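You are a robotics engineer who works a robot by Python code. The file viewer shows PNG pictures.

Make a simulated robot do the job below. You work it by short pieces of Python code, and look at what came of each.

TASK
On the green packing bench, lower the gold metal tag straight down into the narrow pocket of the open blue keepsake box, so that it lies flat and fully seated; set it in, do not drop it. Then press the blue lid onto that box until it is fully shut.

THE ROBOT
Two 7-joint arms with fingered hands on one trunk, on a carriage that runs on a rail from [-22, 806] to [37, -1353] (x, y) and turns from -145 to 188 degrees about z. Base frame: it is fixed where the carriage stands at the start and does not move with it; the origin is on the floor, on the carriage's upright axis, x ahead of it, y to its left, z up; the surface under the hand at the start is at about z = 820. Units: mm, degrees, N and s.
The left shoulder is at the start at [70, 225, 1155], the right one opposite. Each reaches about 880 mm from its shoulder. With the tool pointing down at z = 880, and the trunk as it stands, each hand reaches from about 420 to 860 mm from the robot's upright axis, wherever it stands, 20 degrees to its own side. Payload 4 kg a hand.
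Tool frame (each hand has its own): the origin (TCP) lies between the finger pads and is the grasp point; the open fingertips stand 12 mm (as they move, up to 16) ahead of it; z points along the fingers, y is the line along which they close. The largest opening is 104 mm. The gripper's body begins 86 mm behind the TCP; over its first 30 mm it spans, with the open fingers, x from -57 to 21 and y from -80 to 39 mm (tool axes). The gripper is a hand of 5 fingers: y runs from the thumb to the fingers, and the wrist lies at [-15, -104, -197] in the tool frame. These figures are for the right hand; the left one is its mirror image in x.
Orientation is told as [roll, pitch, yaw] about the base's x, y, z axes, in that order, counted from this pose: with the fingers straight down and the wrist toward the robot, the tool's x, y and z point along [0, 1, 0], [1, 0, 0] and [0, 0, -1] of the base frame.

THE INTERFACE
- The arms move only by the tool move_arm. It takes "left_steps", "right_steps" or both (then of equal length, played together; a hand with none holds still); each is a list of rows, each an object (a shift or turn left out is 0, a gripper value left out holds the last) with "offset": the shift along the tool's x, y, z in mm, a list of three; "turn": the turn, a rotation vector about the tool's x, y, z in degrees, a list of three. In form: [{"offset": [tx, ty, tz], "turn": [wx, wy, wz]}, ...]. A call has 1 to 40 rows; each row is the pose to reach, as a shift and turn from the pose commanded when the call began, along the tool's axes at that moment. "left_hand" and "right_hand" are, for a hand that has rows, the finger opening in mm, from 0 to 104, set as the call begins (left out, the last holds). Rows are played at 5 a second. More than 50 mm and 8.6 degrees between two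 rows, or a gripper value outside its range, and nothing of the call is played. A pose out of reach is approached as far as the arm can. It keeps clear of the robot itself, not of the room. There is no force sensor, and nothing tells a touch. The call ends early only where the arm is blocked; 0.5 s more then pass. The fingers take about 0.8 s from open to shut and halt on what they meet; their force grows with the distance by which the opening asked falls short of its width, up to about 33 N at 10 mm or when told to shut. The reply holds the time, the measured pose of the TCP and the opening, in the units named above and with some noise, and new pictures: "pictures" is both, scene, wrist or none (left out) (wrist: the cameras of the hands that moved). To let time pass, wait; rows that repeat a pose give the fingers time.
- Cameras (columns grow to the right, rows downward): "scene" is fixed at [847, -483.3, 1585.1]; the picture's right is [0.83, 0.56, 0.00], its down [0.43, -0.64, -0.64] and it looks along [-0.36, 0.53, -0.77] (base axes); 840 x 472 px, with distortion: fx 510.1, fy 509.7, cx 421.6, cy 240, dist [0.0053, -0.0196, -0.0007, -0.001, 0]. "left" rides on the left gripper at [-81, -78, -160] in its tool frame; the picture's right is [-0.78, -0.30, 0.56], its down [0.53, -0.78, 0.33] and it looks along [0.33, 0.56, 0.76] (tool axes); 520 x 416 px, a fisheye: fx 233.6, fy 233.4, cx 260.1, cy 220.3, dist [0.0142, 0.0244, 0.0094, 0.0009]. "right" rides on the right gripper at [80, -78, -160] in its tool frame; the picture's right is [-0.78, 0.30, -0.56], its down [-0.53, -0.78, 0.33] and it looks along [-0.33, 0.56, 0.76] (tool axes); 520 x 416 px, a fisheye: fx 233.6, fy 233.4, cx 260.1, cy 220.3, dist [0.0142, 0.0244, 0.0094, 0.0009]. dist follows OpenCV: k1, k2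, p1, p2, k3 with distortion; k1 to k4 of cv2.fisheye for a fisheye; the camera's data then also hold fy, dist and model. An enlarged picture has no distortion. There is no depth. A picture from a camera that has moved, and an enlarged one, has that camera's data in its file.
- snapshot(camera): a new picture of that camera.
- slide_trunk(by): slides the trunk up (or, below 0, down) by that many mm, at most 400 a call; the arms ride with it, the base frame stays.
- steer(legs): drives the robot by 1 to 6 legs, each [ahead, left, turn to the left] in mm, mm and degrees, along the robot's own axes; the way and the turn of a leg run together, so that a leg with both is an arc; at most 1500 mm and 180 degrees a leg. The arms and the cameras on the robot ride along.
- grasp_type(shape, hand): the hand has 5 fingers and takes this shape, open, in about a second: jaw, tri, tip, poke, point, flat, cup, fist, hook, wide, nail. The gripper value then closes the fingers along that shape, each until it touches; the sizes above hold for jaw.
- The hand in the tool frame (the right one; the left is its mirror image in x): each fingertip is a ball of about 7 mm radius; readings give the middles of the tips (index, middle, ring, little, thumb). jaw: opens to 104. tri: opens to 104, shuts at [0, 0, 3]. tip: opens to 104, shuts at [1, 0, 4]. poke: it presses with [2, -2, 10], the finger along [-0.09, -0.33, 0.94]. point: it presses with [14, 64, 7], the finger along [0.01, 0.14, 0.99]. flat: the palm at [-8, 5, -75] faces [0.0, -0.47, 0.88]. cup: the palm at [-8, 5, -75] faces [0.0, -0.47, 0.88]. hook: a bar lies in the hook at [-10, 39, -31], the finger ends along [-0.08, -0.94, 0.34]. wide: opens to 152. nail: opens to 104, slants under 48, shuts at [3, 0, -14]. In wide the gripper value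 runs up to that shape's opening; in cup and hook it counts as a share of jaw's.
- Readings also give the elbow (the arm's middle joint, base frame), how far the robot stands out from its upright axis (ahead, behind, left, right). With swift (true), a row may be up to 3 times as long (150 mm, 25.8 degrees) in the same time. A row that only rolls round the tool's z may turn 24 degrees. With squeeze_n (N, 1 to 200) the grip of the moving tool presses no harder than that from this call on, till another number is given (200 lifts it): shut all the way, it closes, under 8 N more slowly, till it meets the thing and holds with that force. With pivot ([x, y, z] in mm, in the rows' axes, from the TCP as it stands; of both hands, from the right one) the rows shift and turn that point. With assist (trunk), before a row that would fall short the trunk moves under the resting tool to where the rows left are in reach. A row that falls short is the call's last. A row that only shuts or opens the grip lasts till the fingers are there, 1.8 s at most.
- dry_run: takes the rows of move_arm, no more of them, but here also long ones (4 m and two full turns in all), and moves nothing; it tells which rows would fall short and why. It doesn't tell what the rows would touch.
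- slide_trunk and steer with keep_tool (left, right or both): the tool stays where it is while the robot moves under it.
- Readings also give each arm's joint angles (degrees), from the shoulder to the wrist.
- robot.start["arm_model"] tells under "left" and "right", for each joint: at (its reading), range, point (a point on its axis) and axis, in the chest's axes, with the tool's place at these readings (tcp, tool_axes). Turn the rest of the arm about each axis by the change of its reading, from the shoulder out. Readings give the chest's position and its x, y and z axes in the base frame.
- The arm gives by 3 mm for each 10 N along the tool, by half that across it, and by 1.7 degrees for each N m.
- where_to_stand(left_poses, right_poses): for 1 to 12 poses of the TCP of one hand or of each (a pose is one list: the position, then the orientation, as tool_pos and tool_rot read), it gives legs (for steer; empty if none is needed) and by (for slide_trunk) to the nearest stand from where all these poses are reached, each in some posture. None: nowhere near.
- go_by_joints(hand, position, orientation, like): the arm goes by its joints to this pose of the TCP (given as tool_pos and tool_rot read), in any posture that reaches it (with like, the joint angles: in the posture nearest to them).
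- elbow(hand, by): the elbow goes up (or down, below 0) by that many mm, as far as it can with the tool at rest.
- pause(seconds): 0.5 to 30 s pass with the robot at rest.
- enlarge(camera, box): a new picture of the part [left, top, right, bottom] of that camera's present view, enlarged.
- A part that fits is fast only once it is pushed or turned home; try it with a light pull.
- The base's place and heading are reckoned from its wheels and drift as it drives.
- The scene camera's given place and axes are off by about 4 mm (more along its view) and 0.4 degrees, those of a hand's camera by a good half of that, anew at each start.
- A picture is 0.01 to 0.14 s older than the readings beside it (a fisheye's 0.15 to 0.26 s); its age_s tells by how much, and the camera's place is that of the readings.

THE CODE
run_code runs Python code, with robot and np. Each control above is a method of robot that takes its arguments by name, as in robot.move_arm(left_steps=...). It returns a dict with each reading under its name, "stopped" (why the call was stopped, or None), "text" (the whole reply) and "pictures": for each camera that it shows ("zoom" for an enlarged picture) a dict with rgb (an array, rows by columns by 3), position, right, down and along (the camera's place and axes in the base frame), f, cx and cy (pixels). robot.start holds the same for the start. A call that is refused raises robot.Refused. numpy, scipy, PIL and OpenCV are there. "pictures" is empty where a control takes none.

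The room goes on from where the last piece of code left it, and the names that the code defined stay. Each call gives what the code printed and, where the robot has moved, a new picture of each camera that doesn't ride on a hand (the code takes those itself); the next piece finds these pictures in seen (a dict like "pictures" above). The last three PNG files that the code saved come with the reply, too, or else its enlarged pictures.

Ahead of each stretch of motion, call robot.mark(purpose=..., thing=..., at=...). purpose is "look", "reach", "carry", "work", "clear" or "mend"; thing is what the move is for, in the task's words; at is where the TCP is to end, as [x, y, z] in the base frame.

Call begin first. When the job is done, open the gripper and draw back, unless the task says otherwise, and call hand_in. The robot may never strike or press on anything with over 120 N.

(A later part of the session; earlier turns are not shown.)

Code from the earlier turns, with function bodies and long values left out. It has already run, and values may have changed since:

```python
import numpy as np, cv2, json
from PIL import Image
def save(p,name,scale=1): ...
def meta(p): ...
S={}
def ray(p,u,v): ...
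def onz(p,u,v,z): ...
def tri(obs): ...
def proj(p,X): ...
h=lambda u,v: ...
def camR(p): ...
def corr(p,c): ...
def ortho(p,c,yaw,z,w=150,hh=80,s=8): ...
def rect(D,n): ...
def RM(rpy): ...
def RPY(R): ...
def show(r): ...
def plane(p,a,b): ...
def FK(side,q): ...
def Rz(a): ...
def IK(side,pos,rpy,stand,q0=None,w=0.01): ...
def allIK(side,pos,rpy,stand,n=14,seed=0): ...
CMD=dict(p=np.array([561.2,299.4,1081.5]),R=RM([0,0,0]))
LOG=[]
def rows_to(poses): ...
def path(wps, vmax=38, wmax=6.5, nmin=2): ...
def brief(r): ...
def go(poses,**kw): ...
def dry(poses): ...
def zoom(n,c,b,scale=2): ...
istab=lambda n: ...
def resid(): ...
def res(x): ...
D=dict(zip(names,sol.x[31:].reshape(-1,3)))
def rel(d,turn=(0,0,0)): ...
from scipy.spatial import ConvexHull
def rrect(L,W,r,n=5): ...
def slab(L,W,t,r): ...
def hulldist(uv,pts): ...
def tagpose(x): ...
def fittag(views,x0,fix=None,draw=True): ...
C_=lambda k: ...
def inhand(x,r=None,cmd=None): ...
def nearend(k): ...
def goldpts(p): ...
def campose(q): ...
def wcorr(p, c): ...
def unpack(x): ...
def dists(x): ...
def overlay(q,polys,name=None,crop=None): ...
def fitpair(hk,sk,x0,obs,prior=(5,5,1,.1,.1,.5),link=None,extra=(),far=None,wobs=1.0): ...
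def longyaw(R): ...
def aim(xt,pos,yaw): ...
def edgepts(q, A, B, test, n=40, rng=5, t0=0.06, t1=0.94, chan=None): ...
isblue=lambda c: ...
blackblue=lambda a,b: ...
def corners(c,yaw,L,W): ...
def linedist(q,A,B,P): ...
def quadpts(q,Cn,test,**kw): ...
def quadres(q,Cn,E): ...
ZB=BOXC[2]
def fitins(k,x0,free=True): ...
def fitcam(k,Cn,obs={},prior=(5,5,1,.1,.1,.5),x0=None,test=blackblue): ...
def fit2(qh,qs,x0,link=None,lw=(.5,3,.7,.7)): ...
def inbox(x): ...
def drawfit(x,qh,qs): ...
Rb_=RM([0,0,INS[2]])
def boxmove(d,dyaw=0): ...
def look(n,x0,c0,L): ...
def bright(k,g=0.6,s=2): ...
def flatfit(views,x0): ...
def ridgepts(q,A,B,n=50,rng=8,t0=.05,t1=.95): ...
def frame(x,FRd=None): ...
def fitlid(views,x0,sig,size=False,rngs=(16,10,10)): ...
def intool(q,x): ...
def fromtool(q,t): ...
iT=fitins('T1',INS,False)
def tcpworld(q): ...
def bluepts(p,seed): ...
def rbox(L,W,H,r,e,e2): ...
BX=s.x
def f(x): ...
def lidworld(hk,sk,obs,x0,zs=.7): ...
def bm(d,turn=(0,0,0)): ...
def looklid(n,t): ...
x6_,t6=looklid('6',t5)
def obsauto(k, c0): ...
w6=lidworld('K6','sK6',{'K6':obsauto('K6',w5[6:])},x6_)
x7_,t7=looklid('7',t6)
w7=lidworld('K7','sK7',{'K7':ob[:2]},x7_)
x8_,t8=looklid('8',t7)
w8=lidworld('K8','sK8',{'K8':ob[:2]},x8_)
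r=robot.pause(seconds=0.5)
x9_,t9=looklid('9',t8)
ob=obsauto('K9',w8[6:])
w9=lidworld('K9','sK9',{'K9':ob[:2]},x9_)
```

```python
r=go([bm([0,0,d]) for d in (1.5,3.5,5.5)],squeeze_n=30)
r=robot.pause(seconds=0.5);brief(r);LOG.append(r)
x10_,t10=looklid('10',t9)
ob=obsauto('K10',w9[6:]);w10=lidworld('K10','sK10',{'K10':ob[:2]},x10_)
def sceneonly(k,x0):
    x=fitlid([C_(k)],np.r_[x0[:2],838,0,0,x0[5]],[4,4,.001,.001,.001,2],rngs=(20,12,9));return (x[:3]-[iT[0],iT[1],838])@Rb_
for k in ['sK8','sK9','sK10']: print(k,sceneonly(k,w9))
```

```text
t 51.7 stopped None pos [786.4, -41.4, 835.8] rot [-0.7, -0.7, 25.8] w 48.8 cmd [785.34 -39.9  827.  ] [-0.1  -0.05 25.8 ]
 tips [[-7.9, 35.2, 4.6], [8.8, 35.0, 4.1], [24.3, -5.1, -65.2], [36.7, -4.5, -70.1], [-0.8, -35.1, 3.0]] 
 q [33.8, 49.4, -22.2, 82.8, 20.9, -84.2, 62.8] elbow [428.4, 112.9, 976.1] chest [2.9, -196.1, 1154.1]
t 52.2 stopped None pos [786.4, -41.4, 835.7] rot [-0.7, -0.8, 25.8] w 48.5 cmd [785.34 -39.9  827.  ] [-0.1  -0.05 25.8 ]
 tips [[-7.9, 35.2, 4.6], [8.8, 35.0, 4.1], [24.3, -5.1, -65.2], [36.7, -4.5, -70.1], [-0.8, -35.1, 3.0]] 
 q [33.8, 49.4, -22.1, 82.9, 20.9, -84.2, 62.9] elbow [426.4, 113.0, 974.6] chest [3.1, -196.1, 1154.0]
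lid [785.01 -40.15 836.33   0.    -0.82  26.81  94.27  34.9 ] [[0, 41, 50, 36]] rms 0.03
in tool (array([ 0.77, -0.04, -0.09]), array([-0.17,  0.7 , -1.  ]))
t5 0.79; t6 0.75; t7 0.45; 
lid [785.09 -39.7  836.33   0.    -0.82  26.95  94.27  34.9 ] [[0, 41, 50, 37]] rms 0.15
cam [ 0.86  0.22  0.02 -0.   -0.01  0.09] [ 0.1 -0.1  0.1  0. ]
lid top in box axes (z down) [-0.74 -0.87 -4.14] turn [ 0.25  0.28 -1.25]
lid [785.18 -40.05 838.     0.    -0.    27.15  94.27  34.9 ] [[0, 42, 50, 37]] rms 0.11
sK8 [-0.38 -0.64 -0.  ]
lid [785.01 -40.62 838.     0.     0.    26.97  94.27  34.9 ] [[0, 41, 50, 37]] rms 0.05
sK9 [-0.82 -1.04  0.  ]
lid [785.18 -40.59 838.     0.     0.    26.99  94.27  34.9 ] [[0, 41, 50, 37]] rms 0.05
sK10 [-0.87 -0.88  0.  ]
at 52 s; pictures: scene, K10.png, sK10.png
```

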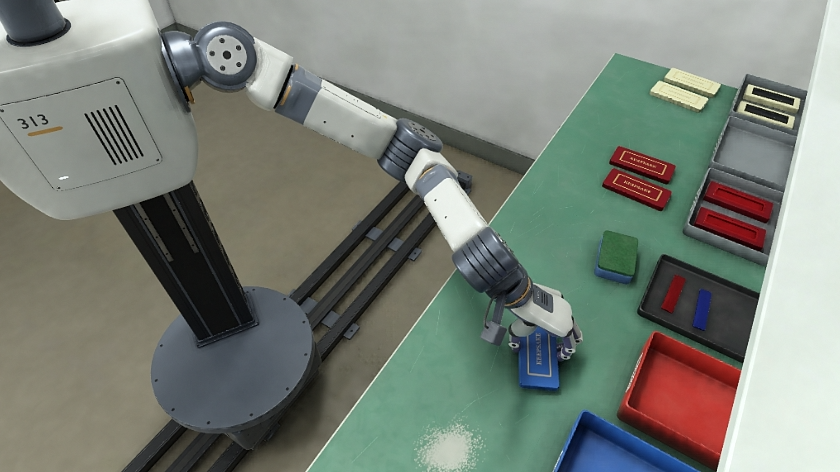

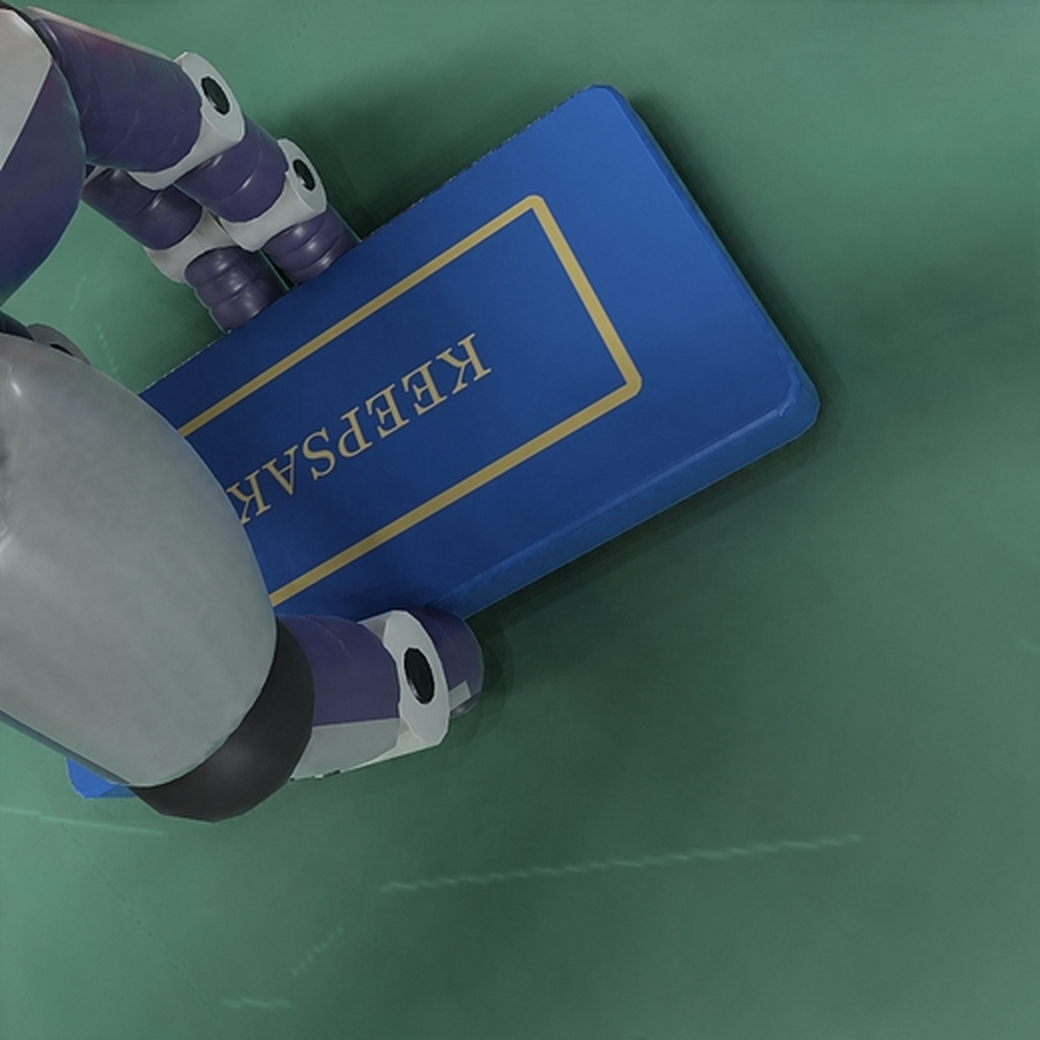

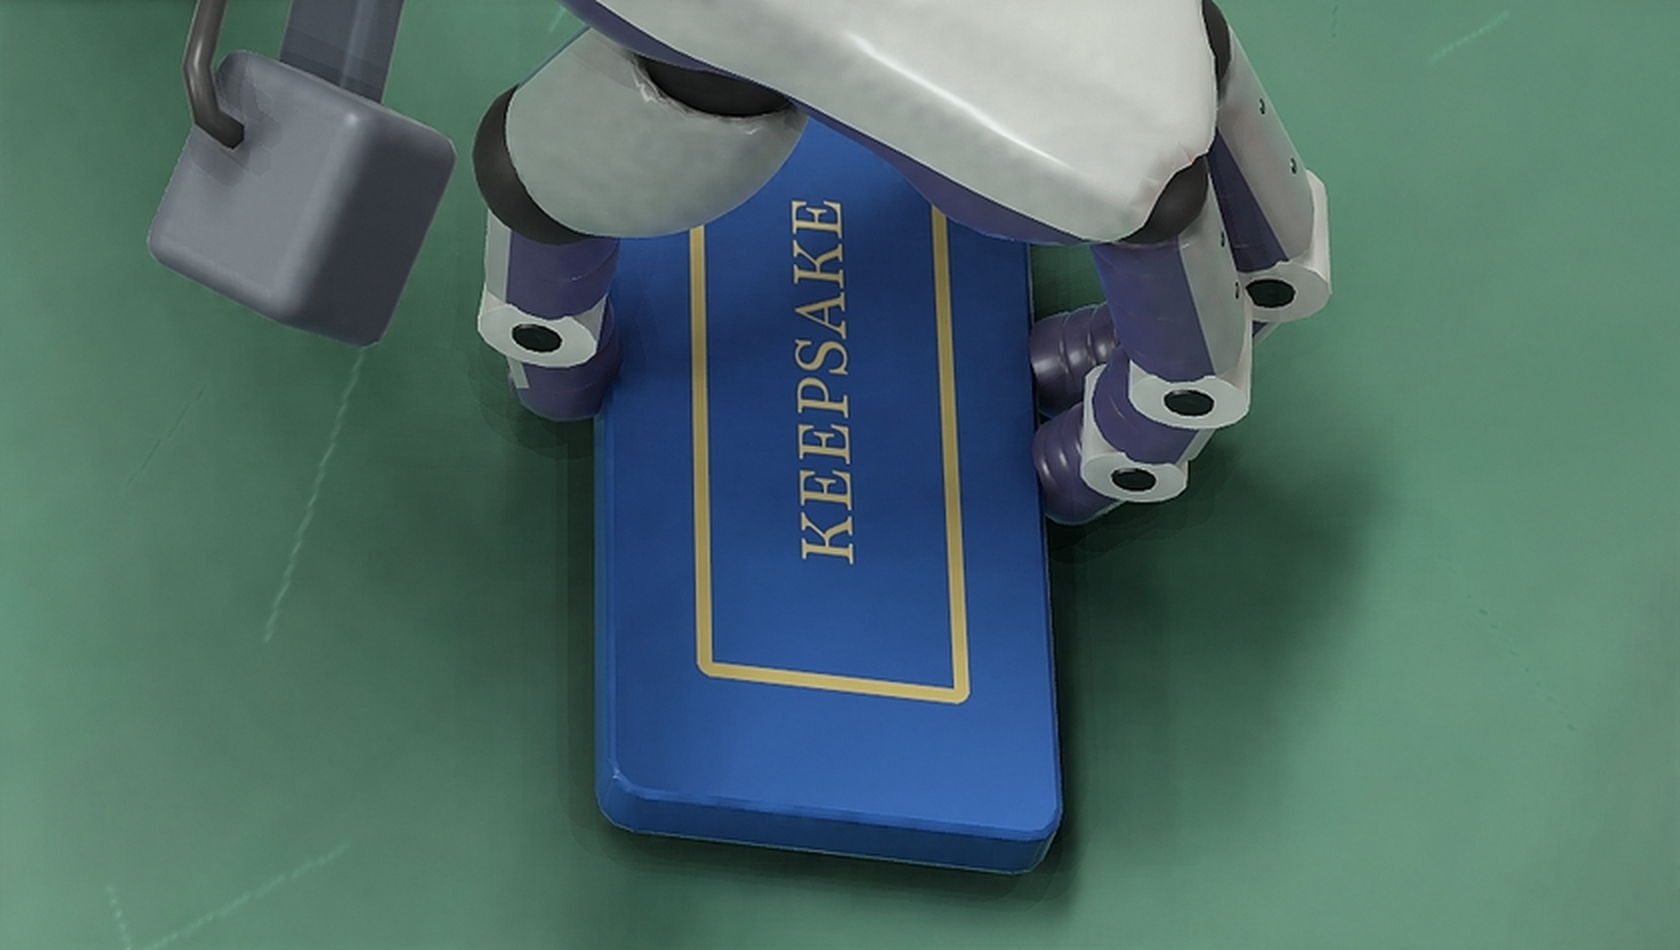

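```python
robot.mark(purpose='work',thing='blue lid',at=bm([0,0,-17])[0].round(1).tolist())
r=go([bm([0,0,-d]) for d in (6,11,14,17)],squeeze_n=20)
r=robot.pause(seconds=0.5);brief(r);LOG.append(r)
x11_,t11=looklid('11',t10)
ob=obsauto('K11',w10[6:]);w11=lidworld('K11','sK11',{'K11':ob[:2]},x11_)
def drawbox(q,w,dz,name):
    hull=lambda W:(lambda uv:W[ConvexHull(uv).vertices])(proj(q,W))
    B0=np.array([iT[0],iT[1],ZB])+(rbox(*BX[2:8])+[BX[0],BX[1],0])@Rb_.T
    overlay(q,[(hull(B0),(255,255,0))],name)
drawbox(C_('sK11'),w11,0,'fs.png')
```

```text
t 53.4 stopped None pos [786.7, -40.0, 844.3] rot [-0.4, -0.4, 25.8] w 49.5 cmd [785.34 -39.9  844.  ] [-0.1  -0.05 25.8 ]
 tips [[-8.8, 34.6, 3.7], [8.5, 34.6, 4.0], [24.3, -5.1, -65.2], [36.7, -4.5, -70.1], [1.1, -35.4, 3.4]] 
 q [34.7, 49.6, -21.9, 83.4, 21.5, -85.9, 62.1] elbow [428.4, 113.6, 980.2] chest [4.4, -196.3, 1154.0]
t 53.9 stopped None pos [786.7, -40.1, 844.3] rot [-0.4, -0.4, 25.8] w 49.5 cmd [785.34 -39.9  844.  ] [-0.1  -0.05 25.8 ]
 tips [[-8.8, 34.6, 3.7], [8.5, 34.6, 4.0], [24.3, -5.1, -65.2], [36.7, -4.5, -70.1], [1.1, -35.4, 3.4]] 
 q [34.7, 49.6, -21.9, 83.4, 21.5, -85.9, 62.1] elbow [428.4, 113.6, 980.2] chest [4.4, -196.4, 1154.0]
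lid [785.29 -39.01 845.35  -0.83   0.76  24.5   94.27  34.9 ] [[0, 41, 50, 36]] rms 0.02
in tool (array([ 1.25, -0.44,  0.01]), array([ 0.97, -0.47,  1.29]))
t5 0.79; t6 0.77; t7 0.87; 
lid [785.76 -39.88 845.35  -0.83   0.76  25.52  94.27  34.9 ] [[0, 42, 50, 37]] rms 0.07
cam [ 1.47 -0.37 -0.88 -0.01  0.06  0.47] [-1.7 -0.4 -2.1  1.3]
lid top in box axes (z down) [  0.39   0.11 -10.81] turn [0.97 0.34 0.18]
at 54 s; pictures: scene, K11.png, sK11.png, fs.png
```

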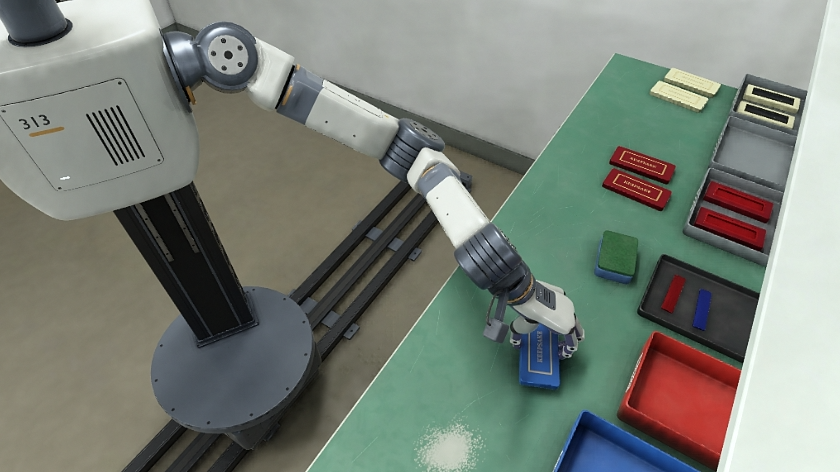

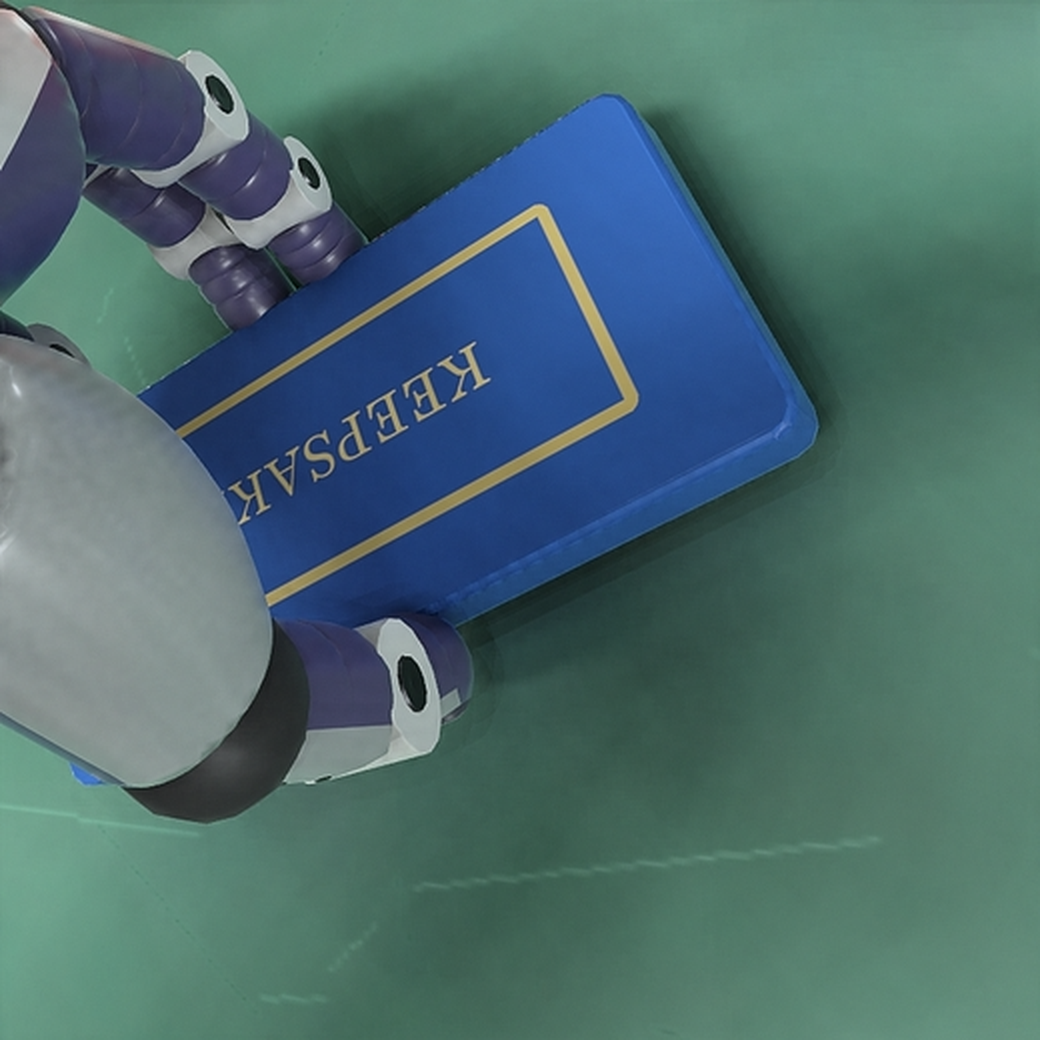

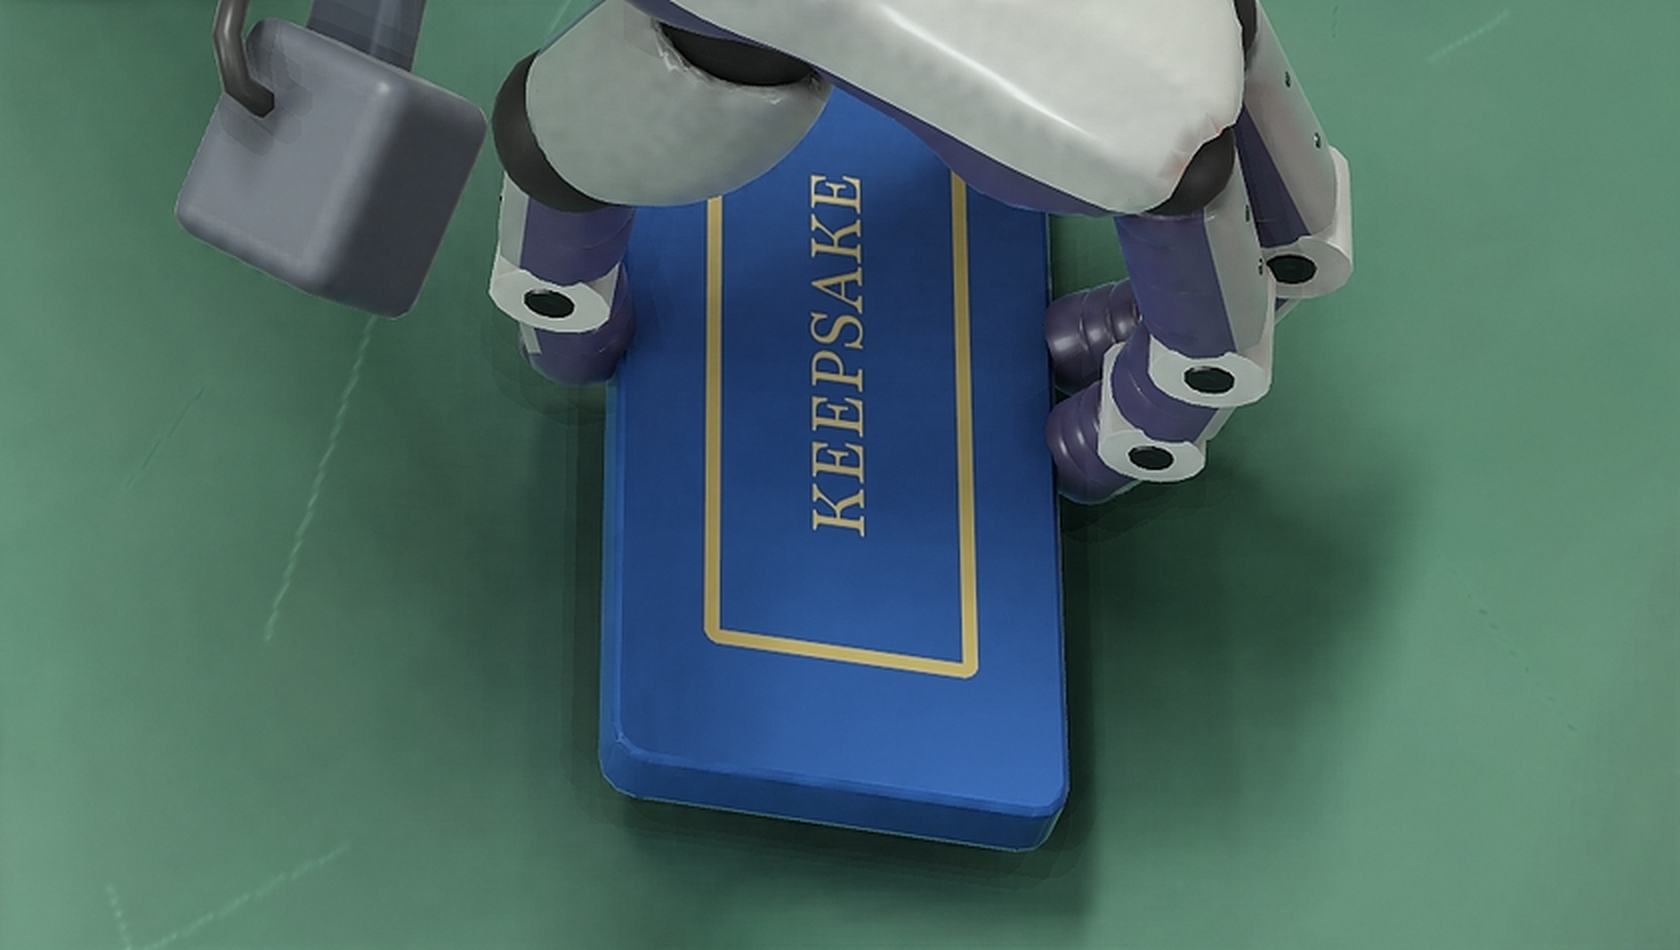

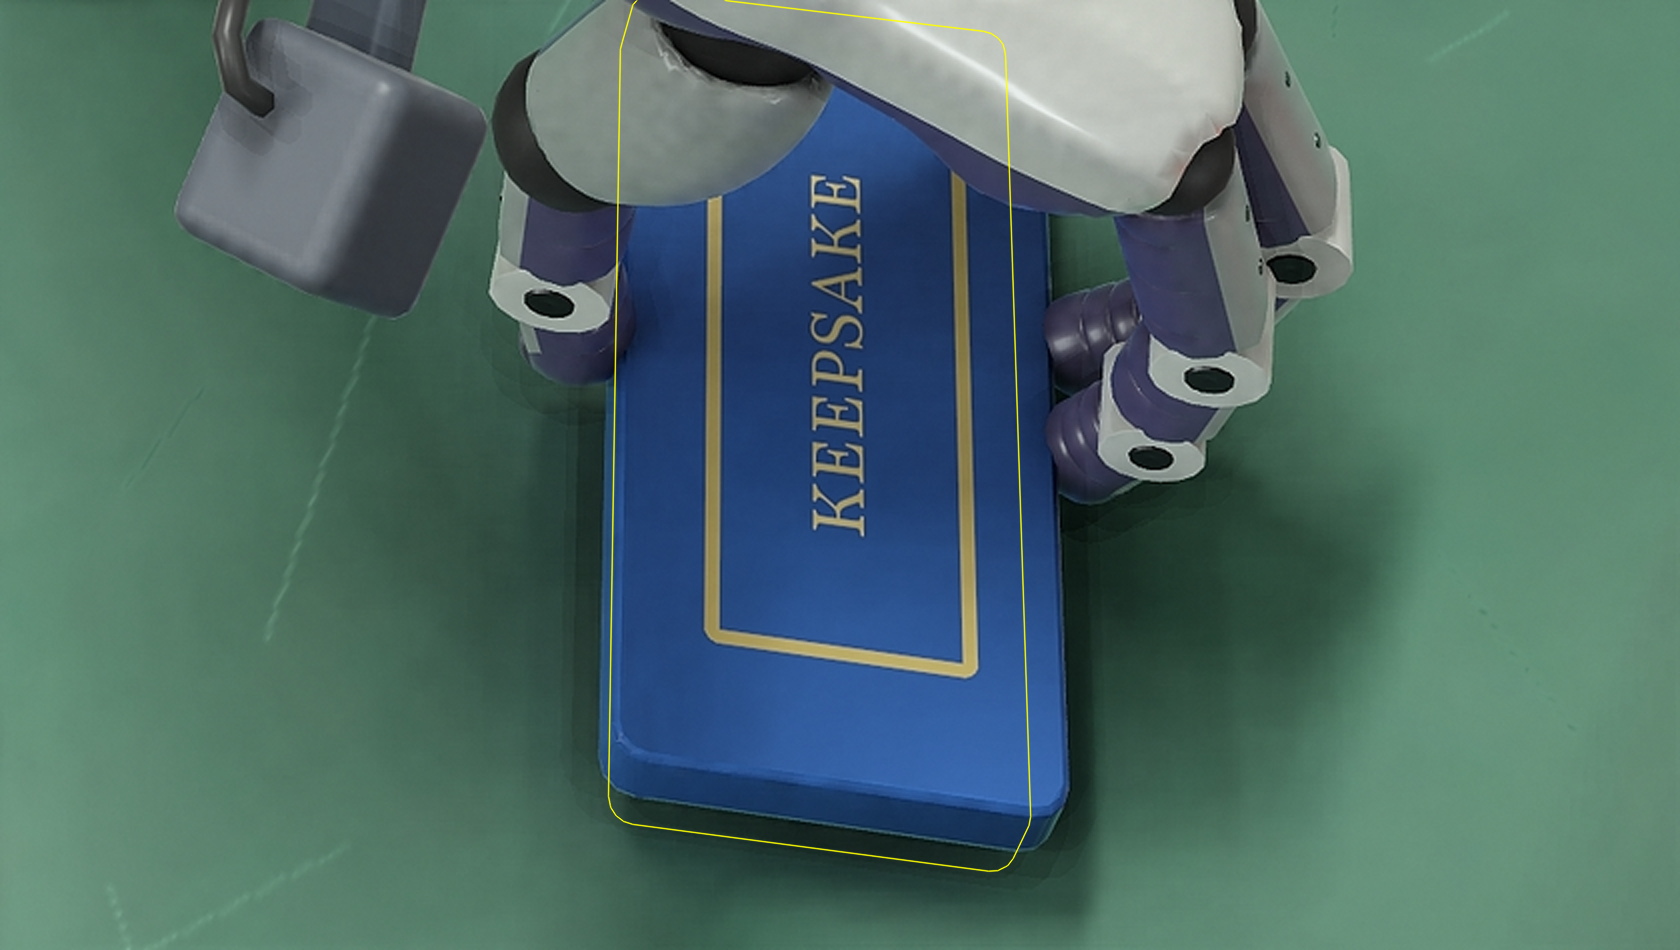

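```python
robot.mark(purpose='work',thing='blue lid',at=bm([0,0,13])[0].round(1).tolist())
r=go([bm([0,0,d]) for d in (3,5.5,8,11,13)])
robot.mark(purpose='clear',thing='blue lid',at=[720,-60,960])
r=go([bm([0,0,-d]) for d in (3,6)])
r=go([rel([0,0,0])],left_hand=84)
p0=CMD['p'];e=RPY(CMD['R'])
P=path([[p0[0],p0[1],p0[2]+25,*e],[p0[0]-18,p0[1]+2,p0[2]+65,0,0,e[2]-3],[690,20,960,0,0,5]],vmax=28)
dry(P)
robot.mark(purpose='clear',thing='blue lid',at=[690,20,960])
r=go(P,left_hand=104)
r=robot.pause(seconds=0.5);brief(r);LOG.append(r)
zoom('F1','scene',[490,305,590,398])
r=robot.snapshot(camera='left'); S['f']=r['pictures']['left']; save(S['f'],'left.png',2)
```

```text
t 55.2 stopped None pos [784.3, -39.4, 836.3] rot [-0.4, -0.7, 25.8] w 49.8 cmd [785.34 -39.9  831.  ] [-0.1  -0.05 25.8 ]
 tips [[-8.8, 34.6, 3.7], [8.5, 34.6, 4.0], [24.3, -5.1, -65.2], [36.7, -4.5, -70.1], [0.2, -34.6, 3.6]] 
 q [33.7, 49.4, -21.9, 83.1, 20.9, -84.5, 62.6] elbow [427.9, 114.6, 975.9] chest [3.1, -195.9, 1154.6]
t 55.9 stopped None pos [784.6, -40.2, 837.3] rot [-0.3, -0.4, 25.8] w 50.3 cmd [785.34 -39.9  837.  ] [-0.1  -0.05 25.8 ]
 tips [[-8.8, 34.6, 3.7], [8.5, 34.6, 4.0], [24.3, -5.1, -65.2], [36.7, -4.5, -70.1], [-1.2, -35.3, 3.8]] 
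 q [33.9, 49.5, -21.9, 83.2, 21.1, -85.0, 62.4] elbow [427.7, 111.9, 977.2] chest [5.0, -197.7, 1154.8]
t 57.5 stopped None pos [786.1, -39.8, 839.4] rot [-0.4, -0.2, 25.7] w 84.1 cmd [785.34 -39.9  837.  ] [-0.1  -0.05 25.8 ]
 tips [[-7.5, 49.0, 4.0], [8.3, 50.2, 4.0], [24.9, -7.4, -56.0], [36.8, -7.4, -63.6], [0.3, -50.1, 3.0]] 
 q [34.0, 49.4, -21.8, 83.1, 21.2, -85.1, 62.3] elbow [427.8, 113.4, 975.6] chest [5.0, -197.7, 1154.9]
9 every row is in reach
left fingertips at the last pose, as now bent (base frame): [[739.0, 16.0, 956.0], [738.0, 32.0, 956.0], [680.0, 44.0, 1016.0], [677.0, 56.0, 1022.0], [639.0, 15.0, 956.0]]
t 59.9 stopped None pos [690.2, 19.3, 959.7] rot [-0.2, -0.2, 5.0] w 98.8 cmd [690.  20. 960.] [0. 0. 5.]
 tips [[-9.2, 58.6, 2.9], [8.4, 58.2, 3.7], [25.6, -7.4, -55.5], [35.6, -8.9, -61.6], [0.0, -59.9, 2.4]] 
 q [1.1, 74.4, 11.4, 110.5, 50.5, -82.7, 49.9] elbow [358.6, 238.8, 1069.5] chest [4.6, -195.1, 1155.2]
t 60.4 stopped None pos [690.1, 19.4, 959.6] rot [-0.2, -0.2, 5.0] w 98.8 cmd [690.  20. 960.] [0. 0. 5.]
 tips [[-9.2, 58.6, 2.9], [8.4, 58.2, 3.7], [25.6, -7.4, -55.5], [35.6, -8.9, -61.6], [0.0, -59.9, 2.4]] 
 q [1.2, 74.4, 11.3, 110.4, 50.5, -82.7, 49.9] elbow [358.6, 238.8, 1069.5] chest [4.5, -195.0, 1155.2]
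at 60 s; pictures: scene, F1.png, left.png
```

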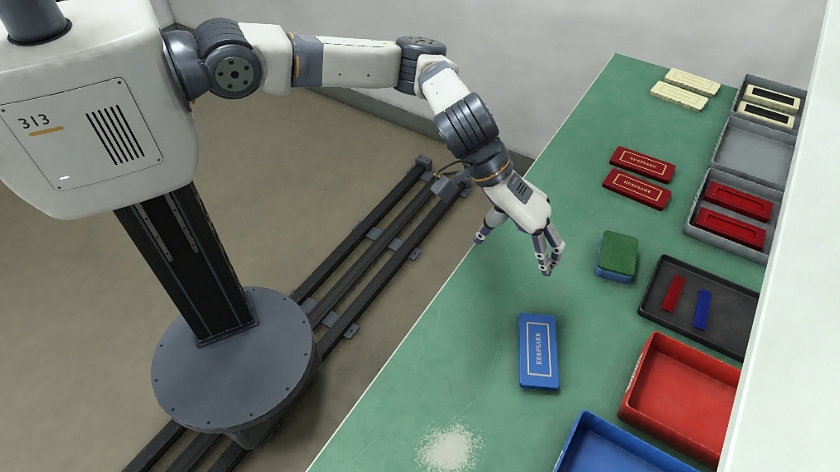

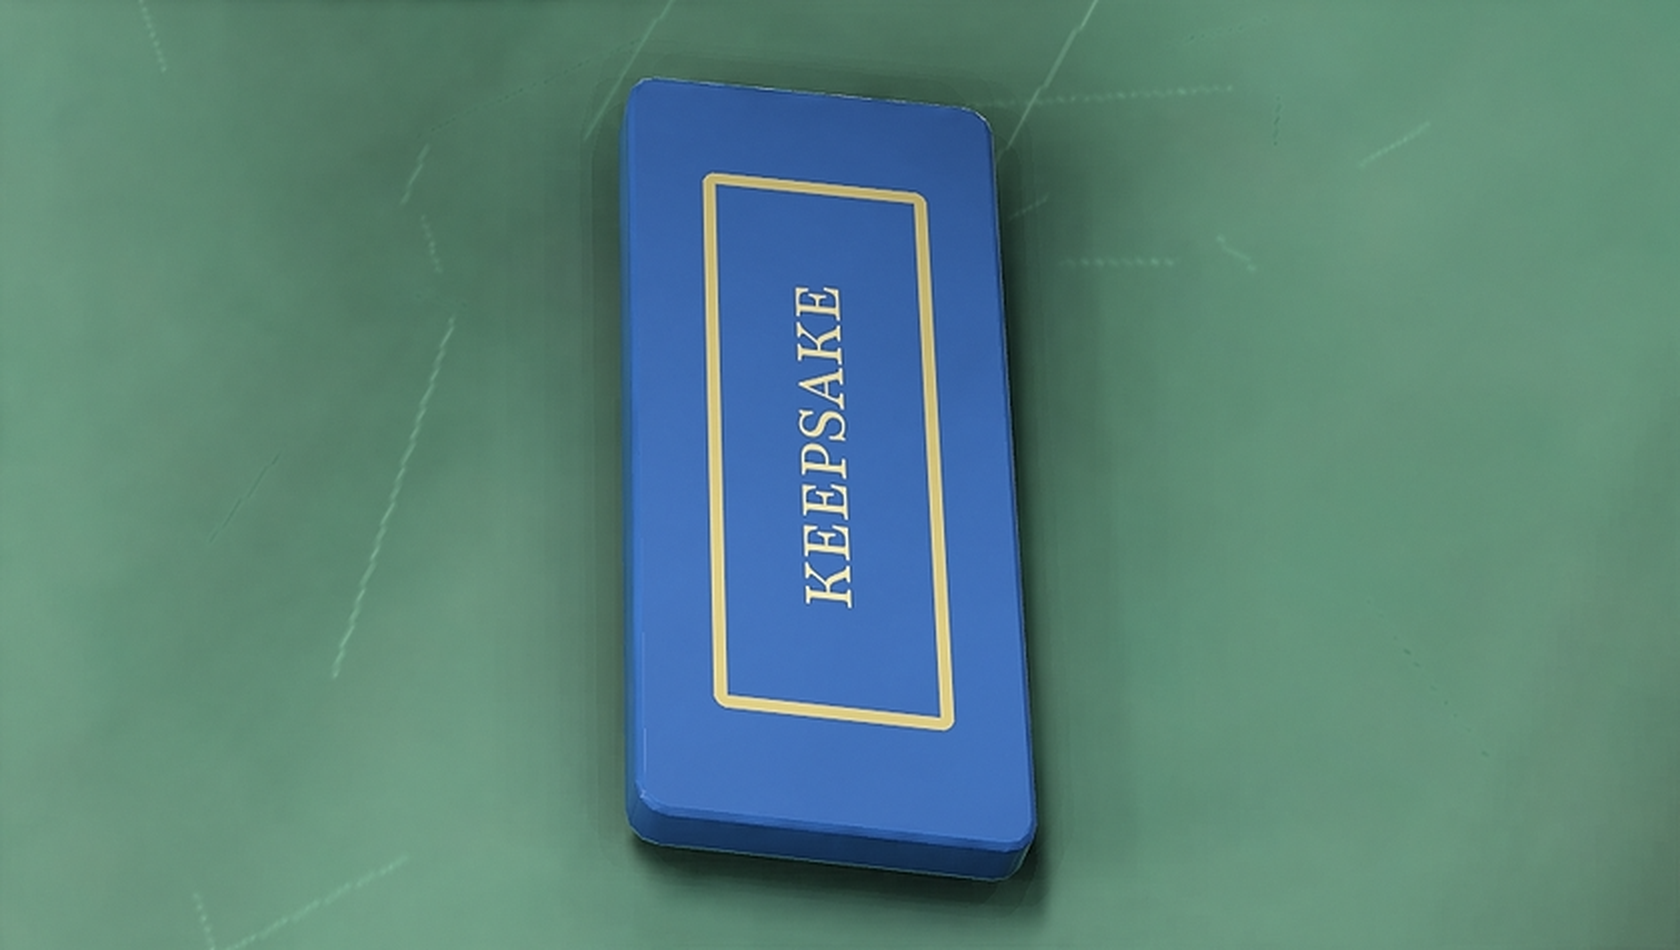

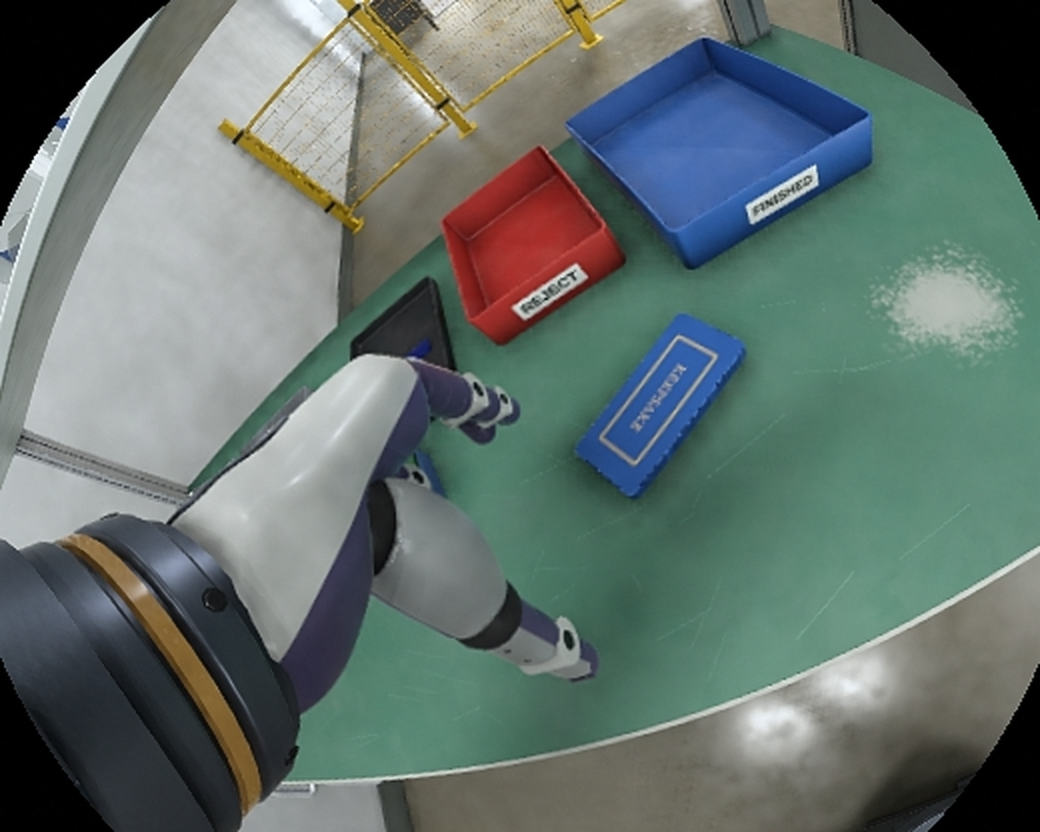

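```python
zoom('F2','left',[275,145,405,275])
xf_=fitlid([C_('F2')],[785.5,-40,838,0,0,27.5],[3,3,3,1,1,3],rngs=(20,12,8,8))
q=C_('F2');print(proj(q,np.array([D[n] for n in ['t5','t6','t7']]))*2+.5)
wf=lidworld('F2','F1',{'F2':obsauto('F2',np.zeros(6))[:2]},xf_)
# compare the other things with the first scene picture
a=robot.start['pictures']['scene']['rgb'].astype(np.uint8);b=robot.snapshot(camera='scene')['pictures']['scene']['rgb'].astype(np.uint8)
Image.fromarray(np.hstack([a[:,480:],b[:,480:],np.clip(abs(a.astype(int)-b)[:,480:]*2,0,255).astype(np.uint8)])).save('cmp.png')
```

```text
lid [786.23 -38.64 836.33   0.15  -0.29  27.27  94.27  34.9 ] [[50, 50, 49, 50]] rms 0.02
[[557.71 746.08]
 [891.4  507.64]
 [344.74 828.39]]
t5 0.81; t6 0.8; t7 0.33; 
lid [784.74 -39.49 836.33   0.15  -0.29  27.25  94.27  34.9 ] [[50, 50, 50, 50]] rms 0.07
cam [-1.49 -1.08  0.54 -0.02 -0.02 -0.01] [-0.5  0.1  0.3 -0.6]
lid top in box axes (z down) [-0.04 -0.91 -3.14] turn [-0.19  0.11 -1.44]
at 60 s; pictures: F2.png, cmp.png
```

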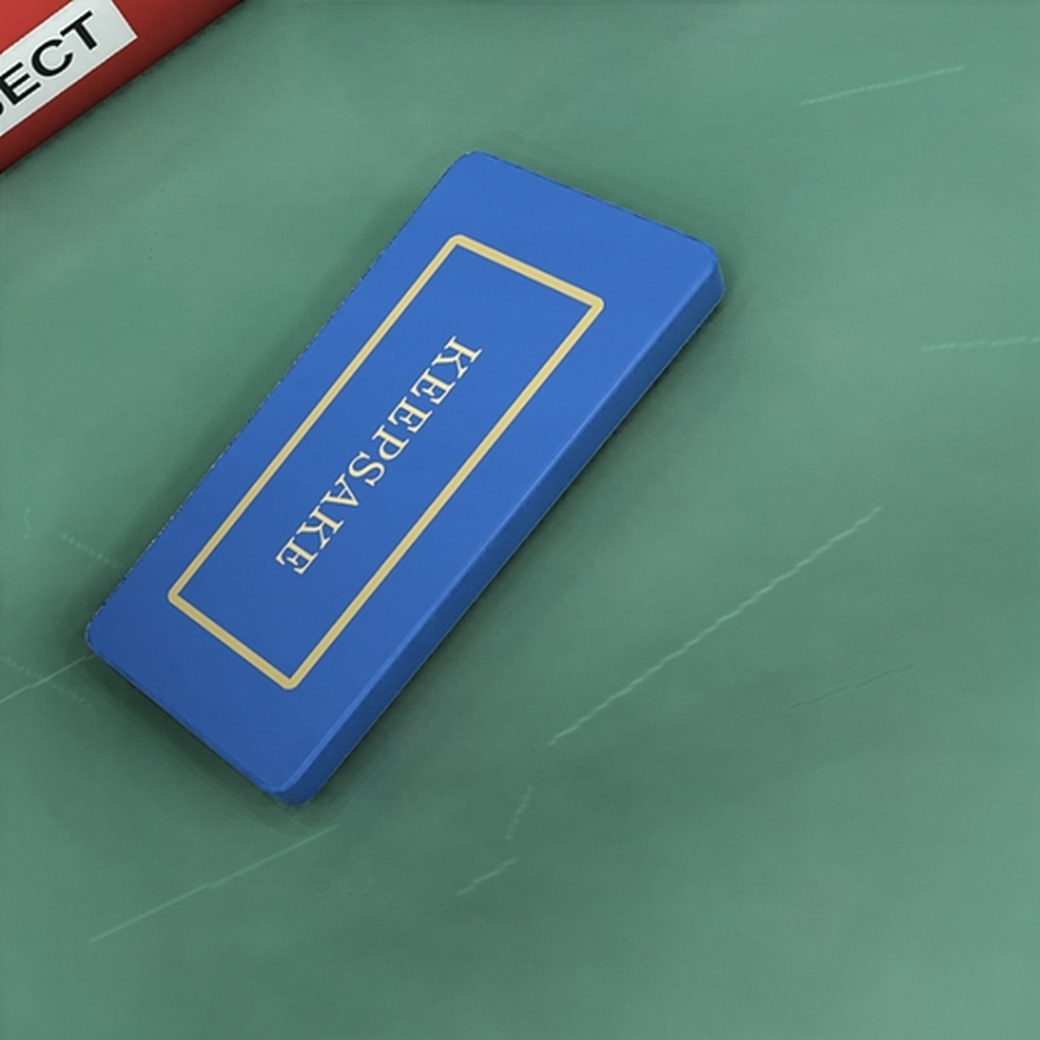

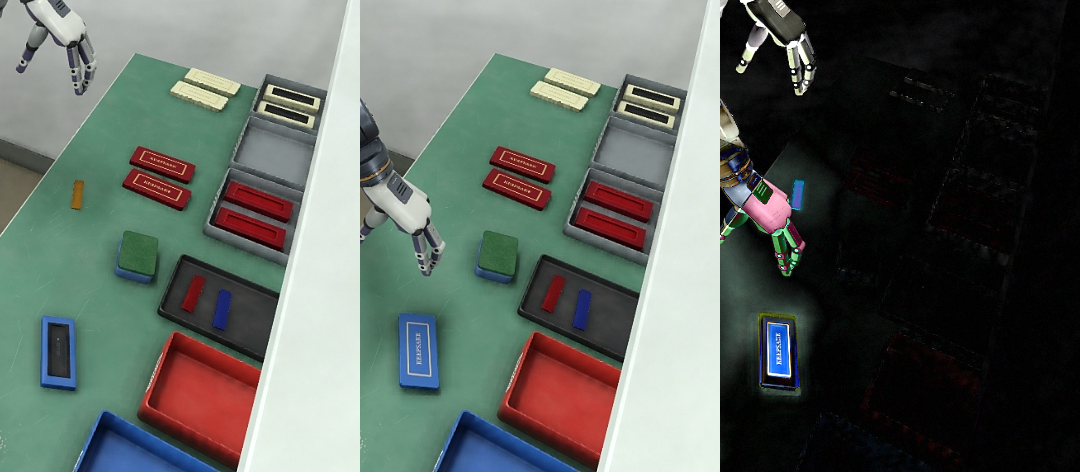

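Request:
hand_in()

```text
Handed in.
```

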